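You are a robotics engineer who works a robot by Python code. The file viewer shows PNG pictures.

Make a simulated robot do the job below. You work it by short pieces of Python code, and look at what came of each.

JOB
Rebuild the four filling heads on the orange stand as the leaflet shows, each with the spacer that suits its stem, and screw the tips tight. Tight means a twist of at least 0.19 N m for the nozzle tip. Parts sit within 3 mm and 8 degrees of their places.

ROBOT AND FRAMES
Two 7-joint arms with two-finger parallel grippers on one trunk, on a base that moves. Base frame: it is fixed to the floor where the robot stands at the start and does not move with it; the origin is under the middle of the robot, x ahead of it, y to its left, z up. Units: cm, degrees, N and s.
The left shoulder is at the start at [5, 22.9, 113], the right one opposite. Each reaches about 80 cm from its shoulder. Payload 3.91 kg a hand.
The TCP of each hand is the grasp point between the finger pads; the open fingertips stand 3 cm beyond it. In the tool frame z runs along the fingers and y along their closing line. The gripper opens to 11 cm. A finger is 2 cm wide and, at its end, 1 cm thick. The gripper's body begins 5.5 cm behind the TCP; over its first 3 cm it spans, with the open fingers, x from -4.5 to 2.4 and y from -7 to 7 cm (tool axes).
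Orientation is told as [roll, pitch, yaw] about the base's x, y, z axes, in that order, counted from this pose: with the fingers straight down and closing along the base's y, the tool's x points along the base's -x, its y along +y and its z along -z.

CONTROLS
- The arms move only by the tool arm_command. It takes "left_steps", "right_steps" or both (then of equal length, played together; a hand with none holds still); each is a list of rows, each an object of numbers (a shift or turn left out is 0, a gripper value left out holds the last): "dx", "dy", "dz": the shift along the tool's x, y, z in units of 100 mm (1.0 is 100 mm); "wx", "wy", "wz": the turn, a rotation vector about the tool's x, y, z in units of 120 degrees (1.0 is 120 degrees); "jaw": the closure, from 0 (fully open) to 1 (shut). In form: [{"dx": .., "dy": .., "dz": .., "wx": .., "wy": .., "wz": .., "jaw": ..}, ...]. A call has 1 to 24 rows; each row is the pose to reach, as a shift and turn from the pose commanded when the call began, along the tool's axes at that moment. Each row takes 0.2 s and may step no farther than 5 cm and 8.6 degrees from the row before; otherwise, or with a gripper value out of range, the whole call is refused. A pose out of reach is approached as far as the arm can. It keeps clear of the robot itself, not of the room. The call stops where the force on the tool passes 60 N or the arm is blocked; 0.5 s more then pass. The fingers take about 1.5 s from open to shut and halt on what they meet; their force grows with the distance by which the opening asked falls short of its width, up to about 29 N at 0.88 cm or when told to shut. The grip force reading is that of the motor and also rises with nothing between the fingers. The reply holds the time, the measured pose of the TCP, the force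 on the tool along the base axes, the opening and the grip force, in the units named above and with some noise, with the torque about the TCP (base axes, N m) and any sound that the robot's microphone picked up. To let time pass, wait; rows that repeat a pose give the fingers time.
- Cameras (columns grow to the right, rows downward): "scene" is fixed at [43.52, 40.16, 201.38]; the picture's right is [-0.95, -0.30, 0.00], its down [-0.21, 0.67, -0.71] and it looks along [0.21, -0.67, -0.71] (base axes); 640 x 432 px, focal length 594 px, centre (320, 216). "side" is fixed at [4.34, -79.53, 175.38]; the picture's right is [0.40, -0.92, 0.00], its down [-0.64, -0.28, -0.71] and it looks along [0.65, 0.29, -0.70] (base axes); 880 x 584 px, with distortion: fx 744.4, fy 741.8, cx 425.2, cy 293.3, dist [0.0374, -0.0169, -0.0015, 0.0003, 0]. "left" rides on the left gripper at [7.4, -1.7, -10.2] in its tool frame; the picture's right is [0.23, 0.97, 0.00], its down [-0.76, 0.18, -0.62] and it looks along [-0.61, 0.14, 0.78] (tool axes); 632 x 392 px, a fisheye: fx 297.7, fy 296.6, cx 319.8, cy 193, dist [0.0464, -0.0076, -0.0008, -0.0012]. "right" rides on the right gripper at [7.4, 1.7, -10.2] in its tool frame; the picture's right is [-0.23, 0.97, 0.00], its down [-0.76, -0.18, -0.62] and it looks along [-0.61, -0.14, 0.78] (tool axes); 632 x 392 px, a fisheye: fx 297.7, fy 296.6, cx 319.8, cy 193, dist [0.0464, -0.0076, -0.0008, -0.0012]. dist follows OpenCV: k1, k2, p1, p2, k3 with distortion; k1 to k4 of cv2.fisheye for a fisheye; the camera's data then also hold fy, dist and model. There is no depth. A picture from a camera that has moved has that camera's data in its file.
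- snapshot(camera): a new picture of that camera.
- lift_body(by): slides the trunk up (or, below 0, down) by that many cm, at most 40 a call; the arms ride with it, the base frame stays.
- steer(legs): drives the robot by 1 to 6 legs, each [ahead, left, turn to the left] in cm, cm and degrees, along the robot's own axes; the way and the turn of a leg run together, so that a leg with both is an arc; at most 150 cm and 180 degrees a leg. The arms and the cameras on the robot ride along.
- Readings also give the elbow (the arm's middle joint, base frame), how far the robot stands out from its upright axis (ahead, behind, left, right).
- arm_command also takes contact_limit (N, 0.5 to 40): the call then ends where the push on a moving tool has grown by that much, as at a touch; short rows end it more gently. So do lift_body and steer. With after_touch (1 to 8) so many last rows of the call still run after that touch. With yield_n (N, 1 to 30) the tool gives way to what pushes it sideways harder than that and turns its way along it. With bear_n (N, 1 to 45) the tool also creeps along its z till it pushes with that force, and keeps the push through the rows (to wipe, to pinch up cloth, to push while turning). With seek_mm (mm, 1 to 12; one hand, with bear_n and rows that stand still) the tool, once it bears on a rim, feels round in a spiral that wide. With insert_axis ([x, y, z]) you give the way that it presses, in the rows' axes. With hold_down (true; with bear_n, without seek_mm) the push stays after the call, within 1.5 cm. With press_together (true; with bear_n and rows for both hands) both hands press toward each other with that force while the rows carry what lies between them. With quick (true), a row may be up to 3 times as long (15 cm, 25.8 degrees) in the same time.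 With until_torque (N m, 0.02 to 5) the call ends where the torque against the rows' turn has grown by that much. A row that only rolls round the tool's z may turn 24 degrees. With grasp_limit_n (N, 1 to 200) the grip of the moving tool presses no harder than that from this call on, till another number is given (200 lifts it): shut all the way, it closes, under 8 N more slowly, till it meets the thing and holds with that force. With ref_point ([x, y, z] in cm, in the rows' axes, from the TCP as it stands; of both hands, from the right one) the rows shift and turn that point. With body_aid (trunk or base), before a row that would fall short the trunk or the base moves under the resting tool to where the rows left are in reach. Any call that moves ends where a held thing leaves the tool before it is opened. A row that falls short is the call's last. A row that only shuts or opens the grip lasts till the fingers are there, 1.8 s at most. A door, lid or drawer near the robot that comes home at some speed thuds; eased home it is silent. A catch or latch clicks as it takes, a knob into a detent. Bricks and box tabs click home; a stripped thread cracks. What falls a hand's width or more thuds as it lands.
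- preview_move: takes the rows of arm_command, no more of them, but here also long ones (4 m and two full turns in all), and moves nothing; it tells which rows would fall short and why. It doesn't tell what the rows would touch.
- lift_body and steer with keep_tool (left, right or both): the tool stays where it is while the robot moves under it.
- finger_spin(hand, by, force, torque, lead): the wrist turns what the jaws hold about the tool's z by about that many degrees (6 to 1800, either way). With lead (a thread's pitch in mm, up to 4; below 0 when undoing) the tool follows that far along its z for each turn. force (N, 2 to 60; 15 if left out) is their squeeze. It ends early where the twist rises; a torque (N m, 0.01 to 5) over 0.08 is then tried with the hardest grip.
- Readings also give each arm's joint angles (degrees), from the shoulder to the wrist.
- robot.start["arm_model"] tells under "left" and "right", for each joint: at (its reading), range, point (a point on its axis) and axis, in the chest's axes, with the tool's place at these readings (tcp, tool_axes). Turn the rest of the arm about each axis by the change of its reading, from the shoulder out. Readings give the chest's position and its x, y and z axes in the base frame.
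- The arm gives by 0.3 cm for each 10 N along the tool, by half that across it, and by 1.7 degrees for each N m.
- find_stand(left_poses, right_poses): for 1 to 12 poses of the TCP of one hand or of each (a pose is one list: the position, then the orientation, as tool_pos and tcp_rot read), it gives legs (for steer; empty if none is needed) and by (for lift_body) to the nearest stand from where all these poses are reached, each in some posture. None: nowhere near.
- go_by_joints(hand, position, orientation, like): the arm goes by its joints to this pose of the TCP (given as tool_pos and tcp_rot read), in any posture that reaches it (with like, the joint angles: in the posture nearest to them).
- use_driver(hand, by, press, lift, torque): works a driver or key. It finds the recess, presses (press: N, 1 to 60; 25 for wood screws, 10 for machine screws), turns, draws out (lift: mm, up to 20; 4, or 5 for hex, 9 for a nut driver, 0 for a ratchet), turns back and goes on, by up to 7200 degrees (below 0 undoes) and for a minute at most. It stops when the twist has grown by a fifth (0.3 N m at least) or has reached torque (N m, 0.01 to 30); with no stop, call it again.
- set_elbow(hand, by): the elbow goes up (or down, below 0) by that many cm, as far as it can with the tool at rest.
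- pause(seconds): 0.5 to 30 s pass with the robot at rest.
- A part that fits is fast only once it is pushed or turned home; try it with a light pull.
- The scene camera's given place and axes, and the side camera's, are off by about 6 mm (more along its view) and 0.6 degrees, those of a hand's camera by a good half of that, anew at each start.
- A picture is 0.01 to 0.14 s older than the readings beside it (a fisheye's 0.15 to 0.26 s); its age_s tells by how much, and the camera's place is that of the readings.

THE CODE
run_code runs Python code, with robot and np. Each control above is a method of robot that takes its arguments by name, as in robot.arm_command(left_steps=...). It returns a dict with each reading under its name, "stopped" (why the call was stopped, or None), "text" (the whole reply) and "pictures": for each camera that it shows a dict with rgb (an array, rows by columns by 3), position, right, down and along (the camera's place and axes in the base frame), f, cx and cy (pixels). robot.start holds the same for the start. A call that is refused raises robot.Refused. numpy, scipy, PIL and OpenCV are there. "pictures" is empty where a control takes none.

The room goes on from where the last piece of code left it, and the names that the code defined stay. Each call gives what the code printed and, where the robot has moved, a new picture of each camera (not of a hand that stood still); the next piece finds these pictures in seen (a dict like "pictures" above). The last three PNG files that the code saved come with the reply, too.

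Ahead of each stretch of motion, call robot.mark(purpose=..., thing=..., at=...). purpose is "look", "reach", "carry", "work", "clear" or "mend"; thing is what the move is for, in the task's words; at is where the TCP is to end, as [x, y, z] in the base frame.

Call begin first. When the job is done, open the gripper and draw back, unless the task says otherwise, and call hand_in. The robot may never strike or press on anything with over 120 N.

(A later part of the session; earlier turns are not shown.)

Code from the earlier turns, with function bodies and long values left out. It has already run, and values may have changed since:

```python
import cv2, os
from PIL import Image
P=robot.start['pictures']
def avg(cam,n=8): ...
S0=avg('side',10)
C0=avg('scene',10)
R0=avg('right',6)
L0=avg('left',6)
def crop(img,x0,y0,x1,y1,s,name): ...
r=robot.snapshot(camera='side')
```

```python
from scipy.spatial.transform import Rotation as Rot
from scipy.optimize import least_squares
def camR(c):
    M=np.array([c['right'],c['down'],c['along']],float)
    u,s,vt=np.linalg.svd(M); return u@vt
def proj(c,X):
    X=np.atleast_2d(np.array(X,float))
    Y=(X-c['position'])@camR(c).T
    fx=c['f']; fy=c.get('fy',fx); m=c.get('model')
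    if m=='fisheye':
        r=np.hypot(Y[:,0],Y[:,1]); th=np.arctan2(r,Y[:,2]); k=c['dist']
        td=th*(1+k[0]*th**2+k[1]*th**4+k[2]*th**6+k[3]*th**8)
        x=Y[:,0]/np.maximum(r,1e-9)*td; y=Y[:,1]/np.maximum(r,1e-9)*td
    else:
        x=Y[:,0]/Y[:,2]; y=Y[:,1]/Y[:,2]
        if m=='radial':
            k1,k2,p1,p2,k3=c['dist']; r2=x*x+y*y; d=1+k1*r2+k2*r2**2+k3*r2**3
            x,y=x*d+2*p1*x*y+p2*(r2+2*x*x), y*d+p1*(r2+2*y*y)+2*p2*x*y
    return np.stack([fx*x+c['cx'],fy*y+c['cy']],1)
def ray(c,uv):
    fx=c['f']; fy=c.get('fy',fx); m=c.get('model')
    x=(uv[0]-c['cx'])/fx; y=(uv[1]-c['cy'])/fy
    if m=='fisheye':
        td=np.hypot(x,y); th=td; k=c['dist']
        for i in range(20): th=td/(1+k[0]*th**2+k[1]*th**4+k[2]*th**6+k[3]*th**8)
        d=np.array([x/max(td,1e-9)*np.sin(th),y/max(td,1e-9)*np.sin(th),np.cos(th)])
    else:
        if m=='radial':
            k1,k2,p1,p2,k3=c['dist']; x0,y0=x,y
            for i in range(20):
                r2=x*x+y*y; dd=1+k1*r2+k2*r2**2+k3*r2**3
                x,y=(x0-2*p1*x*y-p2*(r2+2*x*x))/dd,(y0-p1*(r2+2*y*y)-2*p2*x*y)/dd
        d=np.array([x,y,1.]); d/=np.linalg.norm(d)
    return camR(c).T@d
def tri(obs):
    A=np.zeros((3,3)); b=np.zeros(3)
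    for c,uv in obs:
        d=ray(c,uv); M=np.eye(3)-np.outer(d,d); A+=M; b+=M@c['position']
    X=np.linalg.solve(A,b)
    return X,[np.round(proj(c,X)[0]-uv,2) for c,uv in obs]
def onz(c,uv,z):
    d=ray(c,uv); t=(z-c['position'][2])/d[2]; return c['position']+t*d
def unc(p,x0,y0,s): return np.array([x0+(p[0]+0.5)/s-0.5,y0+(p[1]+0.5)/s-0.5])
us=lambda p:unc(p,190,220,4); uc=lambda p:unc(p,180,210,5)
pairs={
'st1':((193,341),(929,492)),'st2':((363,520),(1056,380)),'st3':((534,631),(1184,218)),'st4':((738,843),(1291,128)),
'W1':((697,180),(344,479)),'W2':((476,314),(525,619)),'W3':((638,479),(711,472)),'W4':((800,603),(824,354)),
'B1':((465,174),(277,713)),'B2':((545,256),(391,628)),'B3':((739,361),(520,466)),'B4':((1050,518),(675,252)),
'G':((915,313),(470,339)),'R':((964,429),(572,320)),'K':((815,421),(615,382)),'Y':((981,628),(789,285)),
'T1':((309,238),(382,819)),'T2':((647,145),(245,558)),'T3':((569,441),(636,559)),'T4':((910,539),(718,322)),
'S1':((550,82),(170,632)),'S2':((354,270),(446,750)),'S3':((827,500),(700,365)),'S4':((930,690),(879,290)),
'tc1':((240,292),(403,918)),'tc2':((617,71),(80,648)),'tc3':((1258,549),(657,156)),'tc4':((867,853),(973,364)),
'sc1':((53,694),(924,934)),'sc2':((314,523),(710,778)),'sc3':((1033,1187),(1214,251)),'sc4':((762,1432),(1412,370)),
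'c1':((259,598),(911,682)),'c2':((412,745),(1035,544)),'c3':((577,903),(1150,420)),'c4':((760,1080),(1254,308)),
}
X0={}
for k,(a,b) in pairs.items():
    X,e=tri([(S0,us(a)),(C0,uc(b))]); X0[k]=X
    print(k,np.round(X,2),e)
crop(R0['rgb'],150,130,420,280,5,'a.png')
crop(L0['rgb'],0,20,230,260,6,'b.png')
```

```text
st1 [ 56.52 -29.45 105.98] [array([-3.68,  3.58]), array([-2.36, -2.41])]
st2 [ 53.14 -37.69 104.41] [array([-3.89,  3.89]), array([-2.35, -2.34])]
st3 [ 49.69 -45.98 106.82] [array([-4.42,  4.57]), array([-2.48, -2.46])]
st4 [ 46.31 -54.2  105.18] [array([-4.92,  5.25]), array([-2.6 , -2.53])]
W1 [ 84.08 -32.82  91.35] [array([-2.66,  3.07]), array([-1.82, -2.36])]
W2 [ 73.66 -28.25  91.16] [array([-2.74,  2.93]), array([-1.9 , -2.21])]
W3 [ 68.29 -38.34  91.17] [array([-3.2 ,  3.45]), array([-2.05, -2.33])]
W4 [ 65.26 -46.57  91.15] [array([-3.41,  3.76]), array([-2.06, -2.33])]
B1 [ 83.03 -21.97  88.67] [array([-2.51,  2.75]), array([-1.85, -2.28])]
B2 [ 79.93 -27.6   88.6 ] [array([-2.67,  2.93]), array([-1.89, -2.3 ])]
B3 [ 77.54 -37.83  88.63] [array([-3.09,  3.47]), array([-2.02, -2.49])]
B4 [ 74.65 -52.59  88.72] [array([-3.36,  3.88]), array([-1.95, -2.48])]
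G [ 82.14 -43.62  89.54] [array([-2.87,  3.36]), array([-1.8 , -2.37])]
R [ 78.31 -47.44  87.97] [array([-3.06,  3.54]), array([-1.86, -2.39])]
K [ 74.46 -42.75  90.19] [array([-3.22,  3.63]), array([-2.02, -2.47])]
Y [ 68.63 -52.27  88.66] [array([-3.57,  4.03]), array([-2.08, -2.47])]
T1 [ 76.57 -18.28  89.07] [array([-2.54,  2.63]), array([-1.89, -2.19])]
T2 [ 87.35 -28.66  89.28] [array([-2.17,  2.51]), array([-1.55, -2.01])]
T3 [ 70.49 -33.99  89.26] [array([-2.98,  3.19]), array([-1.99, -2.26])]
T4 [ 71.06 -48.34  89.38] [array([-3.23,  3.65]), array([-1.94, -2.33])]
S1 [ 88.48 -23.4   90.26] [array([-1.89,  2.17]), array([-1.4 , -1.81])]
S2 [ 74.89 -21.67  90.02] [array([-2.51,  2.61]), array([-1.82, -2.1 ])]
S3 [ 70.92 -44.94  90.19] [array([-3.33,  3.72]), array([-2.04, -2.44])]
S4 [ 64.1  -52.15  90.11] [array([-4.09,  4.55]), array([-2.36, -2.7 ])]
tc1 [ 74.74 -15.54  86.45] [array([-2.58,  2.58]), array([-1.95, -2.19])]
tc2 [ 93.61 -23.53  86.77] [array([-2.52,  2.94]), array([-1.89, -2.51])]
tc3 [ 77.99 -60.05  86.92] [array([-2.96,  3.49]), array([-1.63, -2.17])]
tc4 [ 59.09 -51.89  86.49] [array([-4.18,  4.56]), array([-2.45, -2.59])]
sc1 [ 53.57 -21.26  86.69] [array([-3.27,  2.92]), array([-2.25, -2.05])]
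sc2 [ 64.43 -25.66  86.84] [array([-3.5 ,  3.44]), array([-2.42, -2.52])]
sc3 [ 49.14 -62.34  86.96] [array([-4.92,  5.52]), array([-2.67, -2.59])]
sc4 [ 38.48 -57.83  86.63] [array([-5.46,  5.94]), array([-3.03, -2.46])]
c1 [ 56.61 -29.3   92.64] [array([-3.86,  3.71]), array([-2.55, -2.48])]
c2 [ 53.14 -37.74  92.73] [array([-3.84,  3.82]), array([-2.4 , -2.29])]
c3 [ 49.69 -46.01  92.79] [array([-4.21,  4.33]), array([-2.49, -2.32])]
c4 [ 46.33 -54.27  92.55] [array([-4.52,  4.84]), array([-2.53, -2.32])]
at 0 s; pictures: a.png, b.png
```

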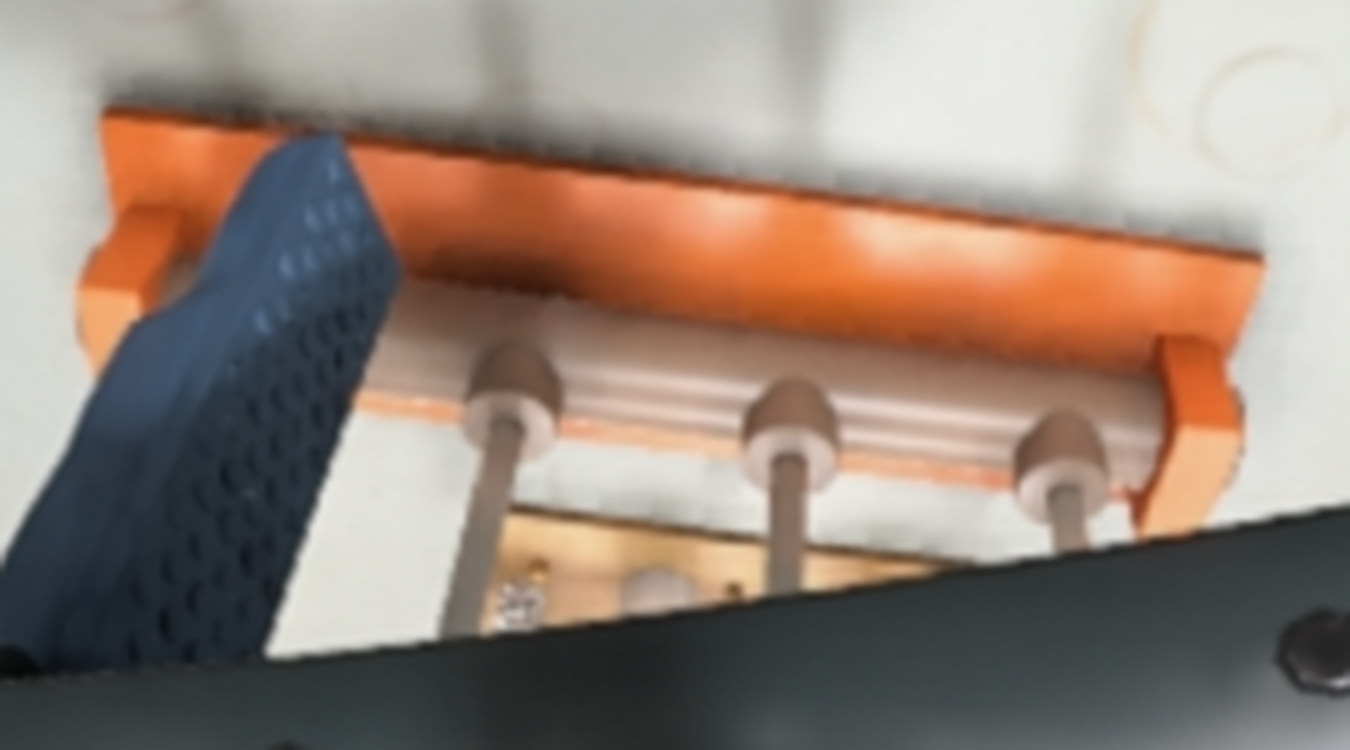

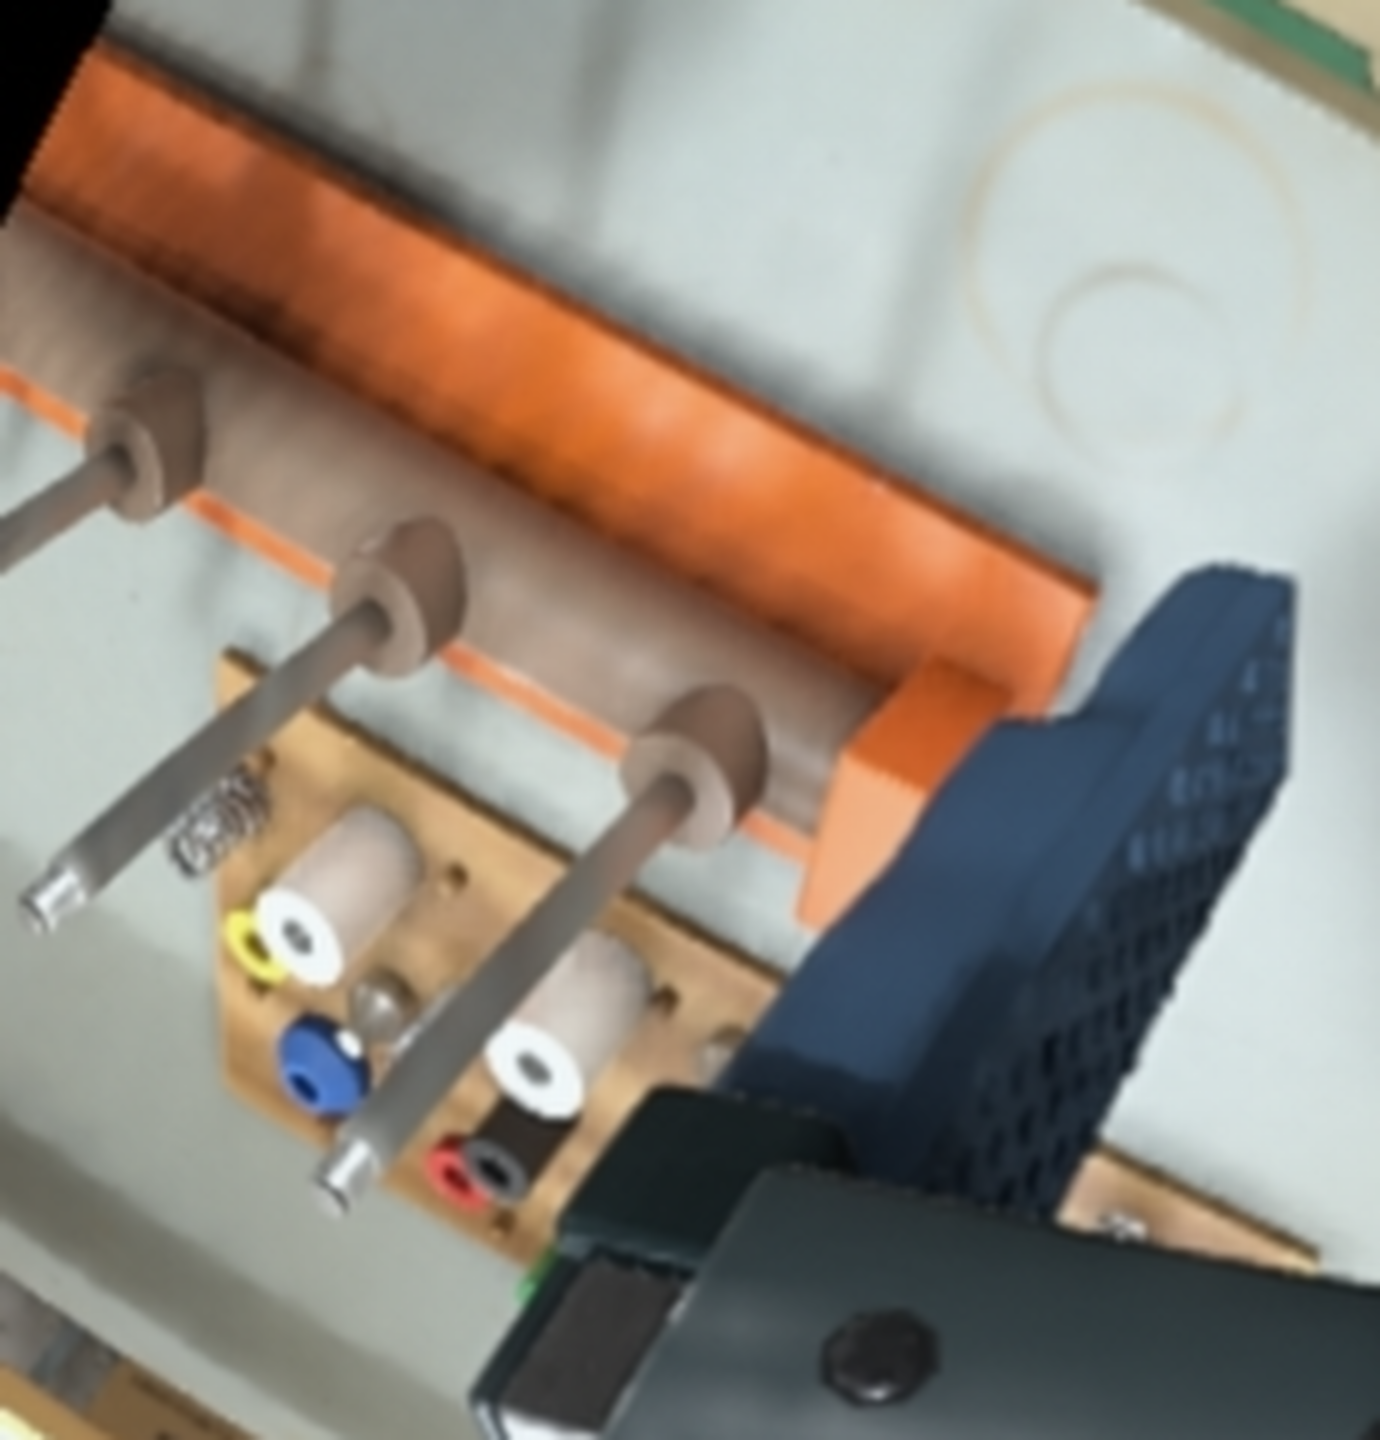

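```python
crop(S0['rgb'],0,230,300,584,4,'a.png')
crop(C0['rgb'],400,180,640,432,5,'b.png')
crop(R0['rgb'],0,0,632,200,2.5,'c.png')
u=np.array([0.925,-0.381,0]); v=np.array([0.381,0.925,0])
def uv(X): return np.round([X@u,X@v,X[2]],1)
for nm,c,p in [('R cornerR',R0,(38,72)),('R cornerL',R0,(550,148)),('L cornerL',L0,(391,150)),('S cornerL',S0,(72,326)),('S edge',S0,(130,453)),('S edge',S0,(215,583)),('S ledge',S0,(200,257)),('S ledge',S0,(340,190)),('C',C0,(520,290))]:
    X=onz(c,p,86.2); print(nm,np.round(X,1),uv(X))
for k in X0: print(k,uv(X0[k]))
```

```text
R cornerR [ 15.4 -76.3  86.2] [ 43.3 -64.7  86.2]
R cornerL [51.7  7.8 86.2] [44.8 26.9 86.2]
L cornerL [51.9  8.5 86.2] [44.8 27.6 86.2]
S cornerL [57.5  6.5 86.2] [50.7 27.9 86.2]
S edge [ 41.7 -18.1  86.2] [45.5 -0.8 86.2]
S edge [ 31.  -39.9  86.2] [ 43.8 -25.1  86.2]
S ledge [79.8 -2.2 86.2] [74.7 28.4 86.2]
S ledge [107.7 -15.6  86.2] [105.6  26.6  86.2]
C [ 23.9 -59.9  86.2] [ 44.9 -46.3  86.2]
st1 [ 63.5  -5.7 106. ]
st2 [ 63.5 -14.6 104.4]
st3 [ 63.5 -23.6 106.8]
st4 [ 63.5 -32.5 105.2]
W1 [90.3  1.7 91.4]
W2 [78.9  1.9 91.2]
W3 [77.8 -9.4 91.2]
W4 [ 78.1 -18.2  91.2]
B1 [85.2 11.3 88.7]
B2 [84.5  4.9 88.6]
B3 [86.1 -5.4 88.6]
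B4 [ 89.1 -20.2  88.7]
G [92.6 -9.1 89.5]
R [ 90.5 -14.   88. ]
K [ 85.2 -11.2  90.2]
Y [ 83.4 -22.2  88.7]
T1 [77.8 12.3 89.1]
T2 [91.7  6.8 89.3]
T3 [78.2 -4.6 89.3]
T4 [ 84.1 -17.6  89.4]
S1 [90.8 12.1 90.3]
S2 [77.5  8.5 90. ]
S3 [ 82.7 -14.5  90.2]
S4 [ 79.2 -23.8  90.1]
tc1 [75.1 14.1 86.4]
tc2 [95.5 13.9 86.8]
tc3 [ 95.  -25.8  86.9]
tc4 [ 74.4 -25.5  86.5]
sc1 [57.7  0.7 86.7]
sc2 [69.4  0.8 86.8]
sc3 [ 69.2 -38.9  87. ]
sc4 [ 57.6 -38.8  86.6]
c1 [63.5 -5.5 92.6]
c2 [ 63.5 -14.7  92.7]
c3 [ 63.5 -23.6  92.8]
c4 [ 63.5 -32.6  92.6]
at 0 s; pictures: a.png, b.png, c.png
```

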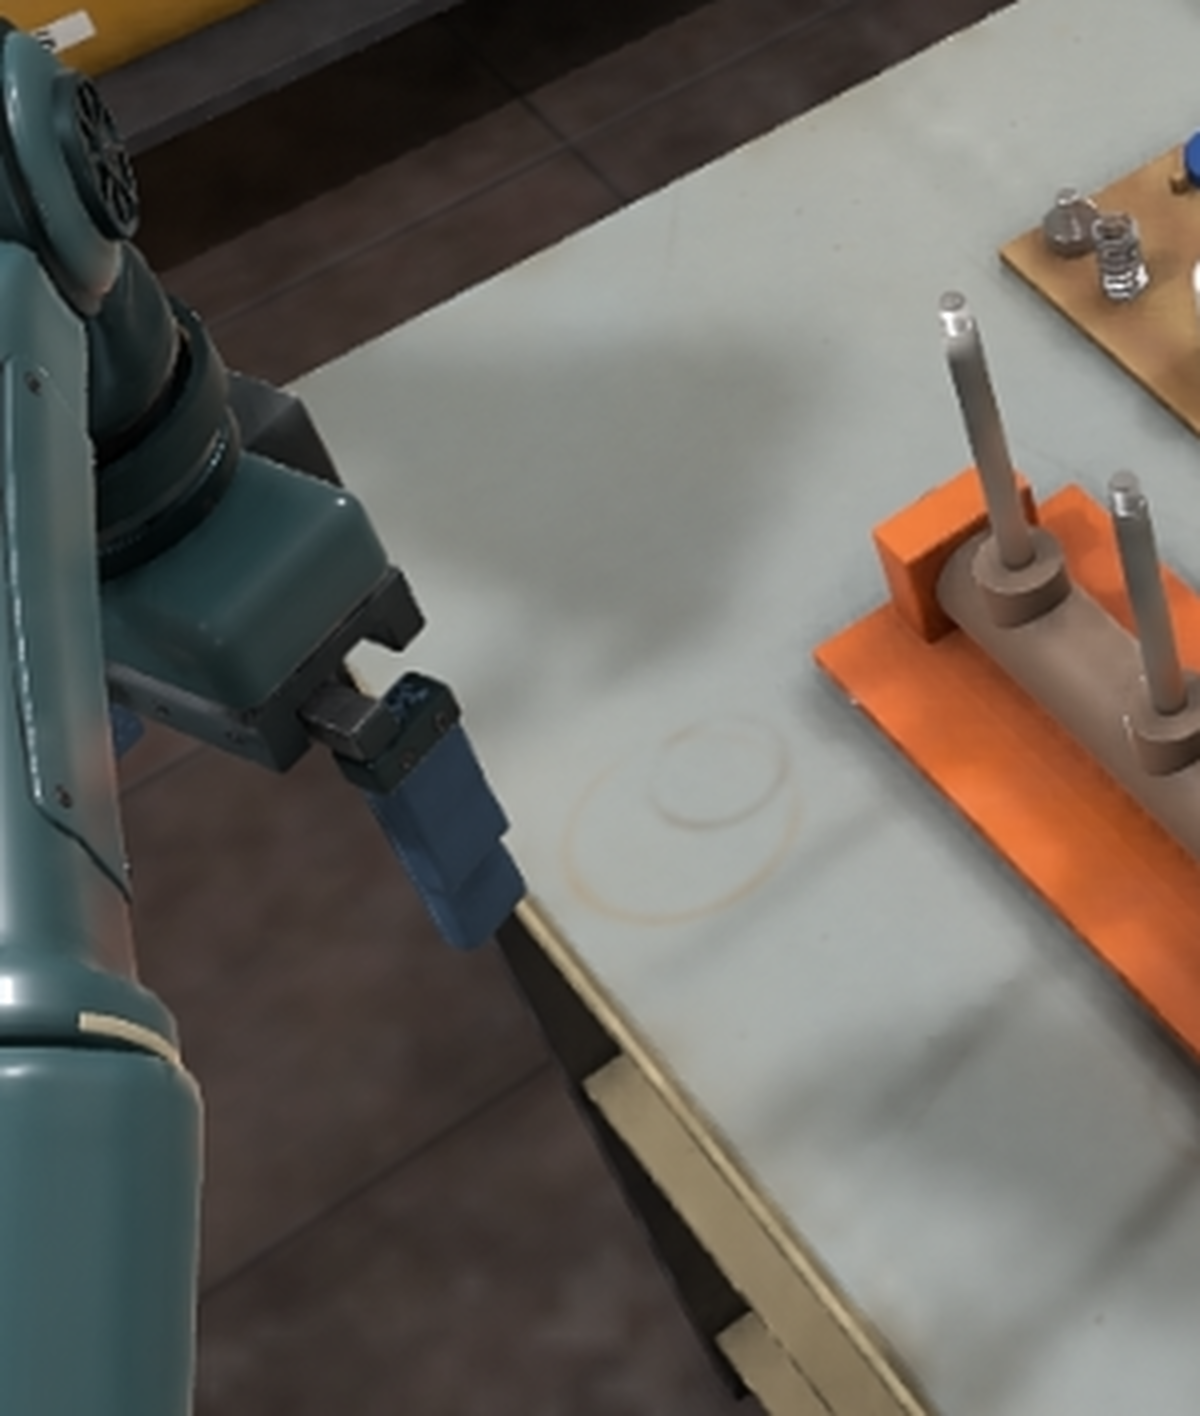

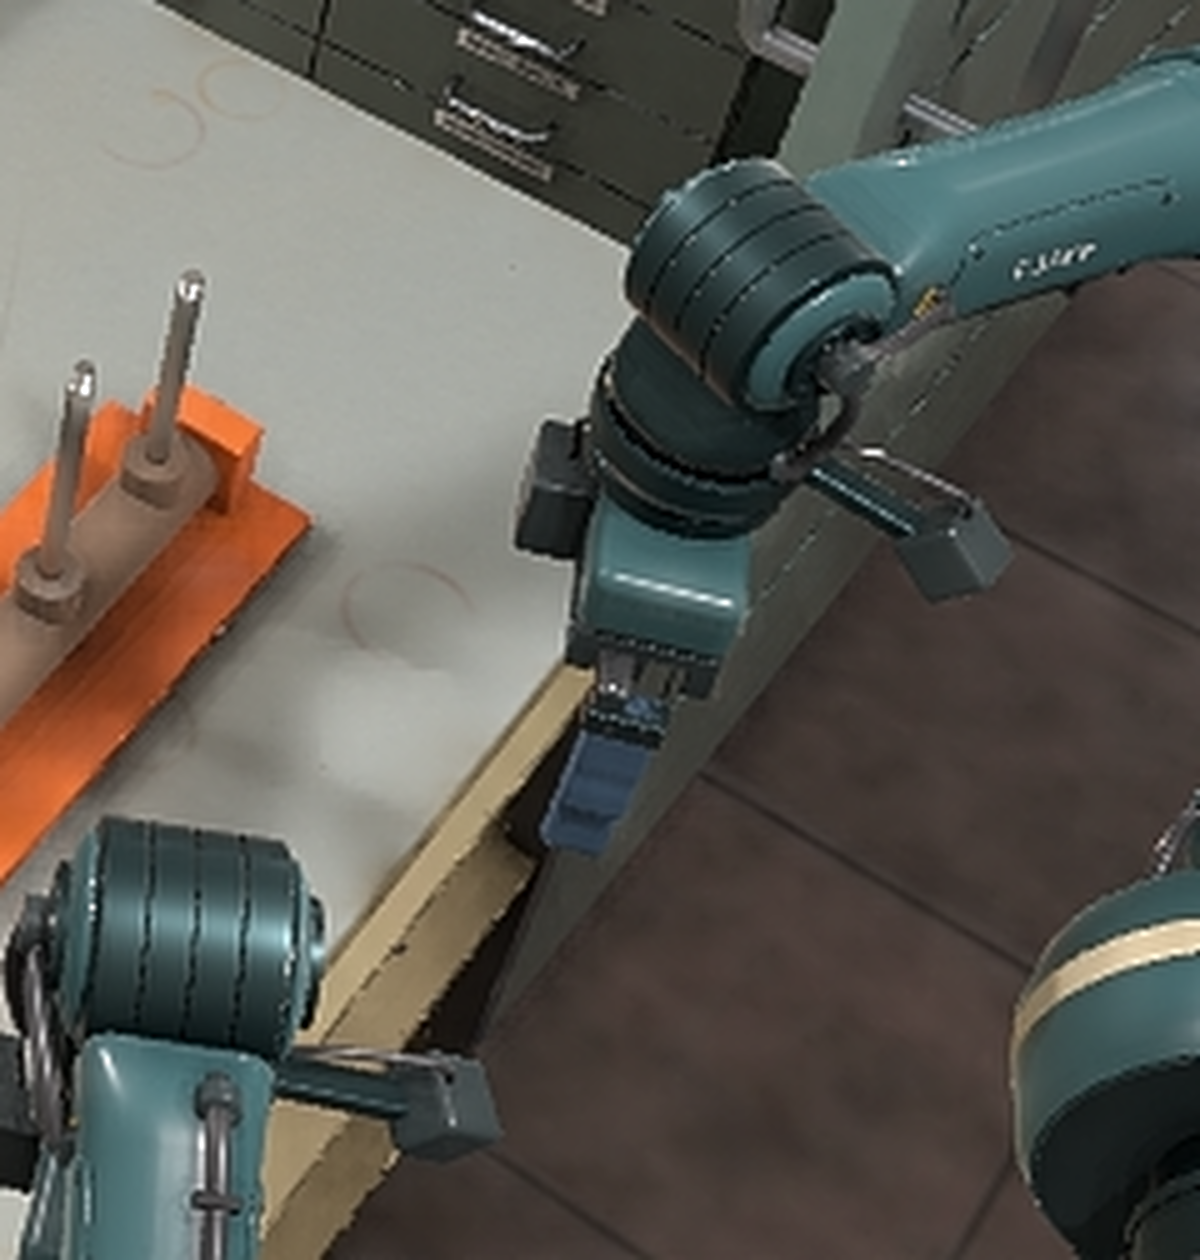

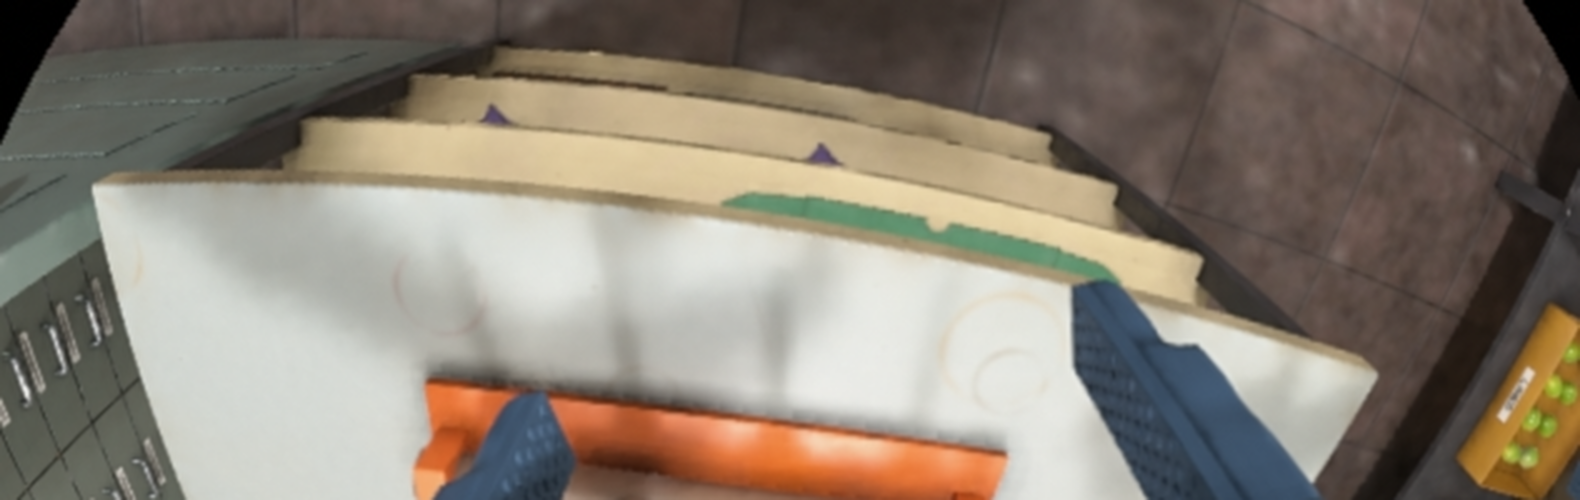

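```python
def P6(X,z,yaw): return [float(X[0]),float(X[1]),float(z),0,0,yaw]
for keys in (['S1','T2','G','B4','S4','st1','st4'],['S1'],['G'],['B4'],['T2','B4'],['st1','st4']):
    poses=[P6(X0[k],90 if not k.startswith('st') else 113,-22) for k in keys]
    for h in ('right_poses','left_poses'):
        try:
            r=robot.find_stand(**{h:poses}); 
            print(keys,h,{k:v for k,v in r.items() if k not in('pictures',)})
        except Exception as e: print(e)
# shelves
for p in [(1200,258),(1115,187),(1048,127)]:
    d=ray(R0,np.array(p)/2.5); t=(25-R0['position']@v)/(d@v); print(uv(R0['position']+t*d))
for p in [(303,120),(411,75),(497,46)]:
    d=ray(R0,np.array(p)/2.5); t=(-62-R0['position']@v)/(d@v); print(uv(R0['position']+t*d))
for i in range(4):
    r=robot.snapshot(camera='right'); p=r['pictures']['right']; print(p['position'],p['along'],p['right'],list(r.keys()))
```

```text
['S1', 'T2', 'G', 'B4', 'S4', 'st1', 'st4'] right_poses {'stopped': None, 'text': 'legs: None\nby: None', 'legs': None, 'by': None}
['S1', 'T2', 'G', 'B4', 'S4', 'st1', 'st4'] left_poses {'stopped': None, 'text': 'legs: None\nby: None', 'legs': None, 'by': None}
['S1'] right_poses {'stopped': None, 'text': 'legs: [[67.5, 37.5, 0.0]]\nby: 0.0', 'legs': [[67.5, 37.5, 0.0]], 'by': 0.0}
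['S1'] left_poses {'stopped': None, 'text': 'legs: [[15.0, 0.0, 0.0], [0.0, 0.0, -90.0]]\nby: 0.0', 'legs': [[15.0, 0.0, 0.0], [0.0, 0.0, -90.0]], 'by': 0.0}
['G'] right_poses {'stopped': None, 'text': 'legs: [[82.5, 30.0, 0.0]]\nby: 0.0', 'legs': [[82.5, 30.0, 0.0]], 'by': 0.0}
['G'] left_poses {'stopped': None, 'text': 'legs: [[7.5, -15.0, 0.0], [0.0, 0.0, -90.0]]\nby: 0.0', 'legs': [[7.5, -15.0, 0.0], [0.0, 0.0, -90.0]], 'by': 0.0}
['B4'] right_poses {'stopped': None, 'text': 'legs: [[7.5, -15.0, 0.0], [0.0, 0.0, 30.0]]\nby: 0.0', 'legs': [[7.5, -15.0, 0.0], [0.0, 0.0, 30.0]], 'by': 0.0}
['B4'] left_poses {'stopped': None, 'text': 'legs: [[0.0, -37.5, 0.0], [0.0, 0.0, -90.0]]\nby: 0.0', 'legs': [[0.0, -37.5, 0.0], [0.0, 0.0, -90.0]], 'by': 0.0}
['T2', 'B4'] right_poses {'stopped': None, 'text': 'legs: [[15.0, 0.0, 0.0], [0.0, 0.0, 30.0]]\nby: 0.0', 'legs': [[15.0, 0.0, 0.0], [0.0, 0.0, 30.0]], 'by': 0.0}
['T2', 'B4'] left_poses {'stopped': None, 'text': 'legs: [[7.5, -15.0, 0.0], [0.0, 0.0, -90.0]]\nby: 0.0', 'legs': [[7.5, -15.0, 0.0], [0.0, 0.0, -90.0]], 'by': 0.0}
['st1', 'st4'] right_poses {'stopped': None, 'text': 'legs: [[7.5, -7.5, 0.0]]\nby: 0.0', 'legs': [[7.5, -7.5, 0.0]], 'by': 0.0}
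['st1', 'st4'] left_poses {'stopped': None, 'text': 'legs: [[0.0, -37.5, 0.0], [0.0, 0.0, -30.0]]\nby: 0.0', 'legs': [[0.0, -37.5, 0.0], [0.0, 0.0, -30.0]], 'by': 0.0}
[47.4 25.  60.8]
[47.4 25.  36.8]
[46.3 25.   6.4]
[ 45.7 -62.   62.2]
[ 45.5 -62.   38.8]
[ 45.7 -62.    9.4]
[ 21.49 -28.28 125.87] [ 0.6074 -0.1419 -0.7816] [2.284e-01 9.736e-01 8.000e-04] ['stopped', 'text', 'taken', 'pictures']
[ 21.49 -28.28 125.87] [ 0.6074 -0.1419 -0.7816] [2.284e-01 9.736e-01 8.000e-04] ['stopped', 'text', 'taken', 'pictures']
[ 21.49 -28.28 125.87] [ 0.6074 -0.1419 -0.7816] [2.284e-01 9.736e-01 8.000e-04] ['stopped', 'text', 'taken', 'pictures']
[ 21.49 -28.28 125.87] [ 0.6074 -0.1419 -0.7816] [2.284e-01 9.736e-01 8.000e-04] ['stopped', 'text', 'taken', 'pictures']
at 0 s; pictures: scene, side
```

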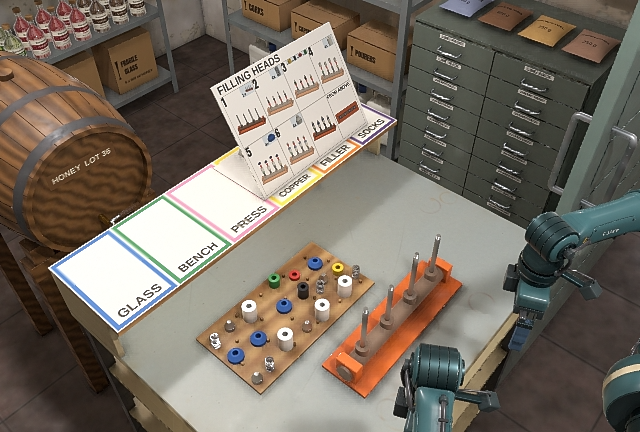

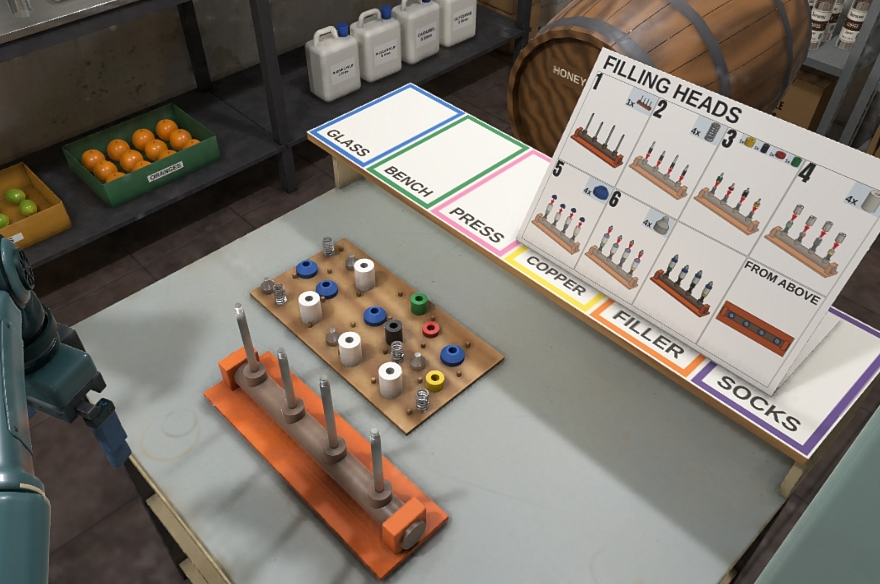

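```python
AM=robot.start['arm_model']
def fk(hand,q,full=False):
    m=AM[hand]; R=np.eye(3); t=np.zeros(3); pts=[]; axs=[]
    for i in range(7):
        p=np.array(m['point'][i]); a=np.array(m['axis'][i]); a=a/np.linalg.norm(a)
        pts.append(R@p+t); axs.append(R@a)
        Ri=Rot.from_rotvec(a*np.radians(q[i]-m['at'][i])).as_matrix()
        t=R@(p-Ri@p)+t; R=R@Ri
    tcp=R@np.array(m['tcp'])+t; A=R@np.array(m['tool_axes']).T
    return (tcp,A,np.array(pts),np.array(axs)) if full else (tcp,A)
R00=np.diag([-1.,1,-1])
def rpy2R(e): return Rot.from_euler('xyz',e,degrees=True).as_matrix()@R00
def R2rpy(R): return Rot.from_matrix(R@R00).as_euler('xyz',degrees=True)
def Rz(a): return Rot.from_euler('z',a,degrees=True).as_matrix()
# max reach
for e in (2,10,20,30,40,120,144):
    q=list(AM['right']['at']); q[3]=e; _,_,pts,_=fk('right',q,True); print(e,np.linalg.norm(pts[5]-pts[1]))
rng=np.array(AM['right']['range'])
def ik(p,R,q0,chest,hd,elbow_w=0.0,ez=None):
    Rc=Rz(hd); pl=Rc.T@(p-chest); Rl=Rc.T@R
    def f(q):
        t,A,pts,_=fk('right',q,True)
        r=np.r_[(t-pl),30*Rot.from_matrix(A@Rl.T).as_rotvec(),0.0005*(q-q0)]
        if ez is not None: r=np.r_[r,elbow_w*(pts[3][2]+chest[2]-ez)]
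        return r
    s=least_squares(f,np.clip(q0,rng[:,0]+1.01,rng[:,1]-1.01),bounds=(rng[:,0]+1,rng[:,1]-1))
    t,A,pts,_=fk('right',s.x,True)
    return s.x,np.linalg.norm(s.fun[:6]),(Rc@pts.T).T+chest
def W(uu,vv,z=0): return uu*u+vv*v+np.array([0,0,z])
def fore_clear(pts):
    # min distance of forearm/upper-arm axis to stem tops
    best=1e9
    for a,b in((pts[1],pts[3]),(pts[3],pts[5])):
        for k in('st1','st2','st3','st4'):
            s=X0[k]+[0,0,1.5]; t=np.clip((s-a)@(b-a)/((b-a)@(b-a)),0,1); best=min(best,np.linalg.norm(a+t*(b-a)-s))
    return best
for hd,v0,zc in[(35,5,118),(35,5,122),(45,2,120),(25,9,118)]:
    chest=W(13.6,v0,zc); print('hd',hd,'shoulder',uv(chest+Rz(hd)@[5,-22.9,0]))
    q=np.array(AM['right']['at'])
    for k in['st1','st2','st3','st4','S4','B4','R','G','W1','T2','S1','T1','T3','W4']:
        p=X0[k].copy(); p[2]=p[2]+5 if k.startswith('st') else 89.8
        q,e,pts=ik(p,rpy2R([0,0,-22]),q,chest,hd,0.003,150)
        print(' ',k,np.round(q),round(e,2),'elbow',uv(pts[3]),'clear',round(fore_clear(pts),1))
X,e=tri([(S0,(806,457)),(C0,(396,120))]);print('ledge',uv(X),e)
X,e=tri([(S0,(307,133)),(C0,(118,331))]);print('ledge',uv(X),e)
X,e=tri([(S0,(516,241)),(C0,(264,199))]);print('leaf',uv(X),e)
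X,e=tri([(S0,(771,396)),(C0,(367,124))]);print('leaf',uv(X),e)
```

```text
2 61.058722051607795
10 61.11459976990415
20 60.765962574455116
30 59.954986497354525
40 58.687848798820646
120 33.972191685601096
144 22.671422173929876
hd 35 shoulder [ 35.6  -3.1 118. ]
  st1 [  42.  146.  -49.  128.  -54.   73. -132.] 0.0 elbow [ 42.9 -26.3 137.4] clear 22.5
  st2 [  69.  146.  -65.  125.  -69.   90. -141.] 0.0 elbow [ 39.3 -32.4 127.8] clear 21.2
  st3 [  91.  146.  -65.  113.  -80.  114. -154.] 0.0 elbow [ 38.2 -34.1 118.4] clear 20.5
  st4 [  93.  146.  -69.   98.  -89.  114. -171.] 2.18 elbow [ 38.2 -34.1 117.6] clear 19.9
  S4 [  47.  117.  -95.   81.  -58.   52. -171.] 0.0 elbow [ 54.8 -26.1 126.3] clear 9.6
  B4 [ 121.  102. -129.   52.  -90.   79. -171.] 0.25 elbow [ 59.4 -22.7 114.3] clear 5.3
  R [ 102.   92. -123.   51.  -77.   73. -166.] 0.0 elbow [ 62.1 -19.4 117. ] clear 9.3
  G [ 111.   81. -146.   44.  -61.   69. -166.] 0.0 elbow [ 64.6 -14.2 118.7] clear 12.5
  W1 [ 113.   74. -146.   57.  -64.   66. -149.] 0.0 elbow [ 65.6 -11.1 120.2] clear 12.9
  T2 [ 104.   63. -146.   46.  -53.   66. -152.] 0.0 elbow [ 66.5  -5.2 120.1] clear 12.4
  S1 [ 102.   57. -146.   45.  -50.   65. -148.] 0.0 elbow [ 66.6  -1.7 120.2] clear 13.0
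  T1 [ 122.   75. -146.   90.  -82.   65. -114.] 0.0 elbow [ 65.2 -12.1 121.2] clear 11.4
  T3 [  52.  105.  -79.   97.  -83.   63. -132.] 0.0 elbow [ 58.8 -23.4 122. ] clear 10.7
  W4 [  20.  118.  -79.   90.  -49.   42. -166.] 0.0 elbow [ 57.2 -21.8 130.2] clear 11.6
hd 35 shoulder [ 35.6  -3.1 122. ]
  st1 [  36.  146.  -55.  131.  -57.   63. -133.] 0.0 elbow [ 44.  -24.7 142.7] clear 22.5
  st2 [  67.  146.  -73.  127.  -73.   82. -140.] 0.0 elbow [ 39.4 -32.3 132.1] clear 21.8
  st3 [  99.  146.  -72.  116.  -87.  114. -154.] 0.32 elbow [ 38.4 -33.9 118.7] clear 20.5
  st4 [ 100.  146.  -74.   99.  -95.  114. -171.] 2.55 elbow [ 38.4 -33.9 118.3] clear 20.1
  S4 [  52.  112. -103.   78.  -60.   49. -171.] 0.0 elbow [ 55.9 -25.9 127.8] clear 10.4
  B4 [ 135.  103. -146.   50.  -90.   75. -171.] 0.67 elbow [ 59.6 -22.1 116.7] clear 7.3
  R [ 108.   87. -146.   47.  -61.   64. -170.] 0.0 elbow [ 63.3 -17.2 121.3] clear 13.6
  G [  96.   76. -143.   39.  -49.   63. -171.] 0.0 elbow [ 65.4 -12.  121.2] clear 14.5
  W1 [ 103.   71. -146.   53.  -57.   60. -153.] 0.0 elbow [ 66.1  -9.2 122.9] clear 14.7
  T2 [  96.   60. -146.   41.  -46.   61. -155.] 0.0 elbow [ 66.7  -3.5 121.9] clear 14.6
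  S1 [  94.   54. -146.   40.  -44.   62. -151.] 0.0 elbow [ 66.5  -0.2 121.8] clear 15.3
  T1 [ 114.   72. -146.   88.  -80.   57. -114.] 0.0 elbow [ 65.7 -10.3 124.7] clear 13.7
  T3 [  67.  101.  -96.   94.  -87.   61. -131.] 0.0 elbow [ 59.4 -23.  123.4] clear 11.5
  W4 [  31.  112.  -87.   87.  -58.   42. -162.] 0.0 elbow [ 57.8 -23.2 130.4] clear 11.6
hd 45 shoulder [ 36.7  -2.2 120. ]
  st1 [  65.  146.  -62.  131.  -66.   86. -124.] 0.0 elbow [ 45.6 -29.8 131.1] clear 22.5
  st2 [  99.  146.  -72.  125.  -83.  114. -133.] 1.78 elbow [ 44.8 -32.  116.8] clear 16.8
  st3 [  91.  146.  -69.  107.  -84.  114. -151.] 6.5 elbow [ 44.6 -32.2 120.2] clear 18.5
  st4 [  92.  146.  -72.   87.  -93.  114. -171.] 8.64 elbow [ 44.7 -32.2 119.7] clear 18.5
  S4 [  62.  125. -112.   81.  -61.   51. -171.] 0.0 elbow [ 55.4 -26.  127.1] clear 10.0
  B4 [ 109.  114. -118.   54.  -90.   77. -171.] 0.29 elbow [ 59.7 -22.6 115.6] clear 6.4
  R [  61.  102. -102.   54.  -59.   63. -169.] 0.0 elbow [ 63.6 -17.6 121.7] clear 13.8
  G [  46.   94.  -84.   48.  -60.   65. -166.] 0.0 elbow [ 65.3 -14.2 120.4] clear 14.1
  W1 [  51.   90.  -76.   60.  -77.   69. -146.] 0.0 elbow [ 66.  -12.6 119.3] clear 12.8
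  T2 [  84.   81. -109.   51.  -74.   70. -146.] 0.0 elbow [ 67.2  -7.7 118.6] clear 11.4
  S1 [ 105.   70. -146.   50.  -56.   63. -144.] 0.0 elbow [ 67.7  -2.6 121.4] clear 14.0
  T1 [ 104.   92. -124.   93.  -91.   70. -112.] 0.0 elbow [ 65.7 -13.3 119.1] clear 10.3
  T3 [  38.  114.  -83.   98.  -72.   47. -135.] 0.0 elbow [ 61.1 -19.3 128.7] clear 12.4
  W4 [  32.  121.  -99.   91.  -43.   36. -171.] 0.0 elbow [ 59.1 -20.  132.1] clear 12.6
hd 25 shoulder [ 33.9  -2.8 118. ]
  st1 [  26.  146.  -40.  124.  -47.   65. -141.] 0.0 elbow [ 41.  -22.2 141.2] clear 22.5
  st2 [  40.  146.  -58.  121.  -55.   70. -152.] 0.0 elbow [ 37.5 -26.5 137.8] clear 22.0
  st3 [  56.  146.  -65.  110.  -62.   85. -164.] 0.0 elbow [ 34.2 -30.3 132.5] clear 22.5
  st4 [  94.  137.  -69.   98.  -90.  114. -171.] 0.86 elbow [ 36.  -33.8 117.1] clear 20.6
  S4 [  37.  107.  -78.   75.  -63.   58. -171.] 0.0 elbow [ 53.3 -26.3 124. ] clear 8.5
  B4 [  17.   84.  -26.   48.  -90.   79. -171.] 1.36 elbow [ 58.5 -21.4 114.4] clear 5.7
  R [  63.   78.  -74.   42.  -86.   79. -170.] 0.0 elbow [ 61.2 -17.2 114.6] clear 8.3
  G [  83.   68. -108.   32.  -70.   75. -171.] 0.0 elbow [ 63.5 -12.  115.8] clear 10.0
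  W1 [ 104.   59. -146.   48.  -52.   65. -156.] 0.0 elbow [ 64.4  -8.1 120.5] clear 12.3
  T2 [  97.   49. -146.   35.  -43.   68. -159.] 0.0 elbow [ 64.9  -2.4 118.9] clear 11.8
  S1 [  96.   43. -146.   34.  -42.   68. -154.] 0.0 elbow [ 64.7   0.8 118.7] clear 12.9
  T1 [ 116.   61. -146.   86.  -73.   59. -119.] 0.0 elbow [ 63.6  -9.8 123.6] clear 12.6
  T3 [  99.   94. -115.   92.  -91.   74. -134.] 0.0 elbow [ 56.7 -23.9 117.1] clear 8.0
  W4 [  33.  107.  -70.   85.  -69.   57. -159.] 0.0 elbow [ 53.7 -25.8 124.7] clear 8.7
ledge [ 98.3 -67.3 101.3] [array([-5.44,  5.99]), array([-1.62, -2.77])]
ledge [ 99.9  27.6 101. ] [array([-1.26,  1.64]), array([-1.07, -1.53])]
leaf [104.  -19.  101.3] [array([-1.97,  2.52]), array([-1.04, -1.67])]
leaf [103.4 -60.3 101.5] [array([-5.17,  5.79]), array([-1.61, -2.9 ])]
at 0 s; pictures: none, as the robot has not moved
```

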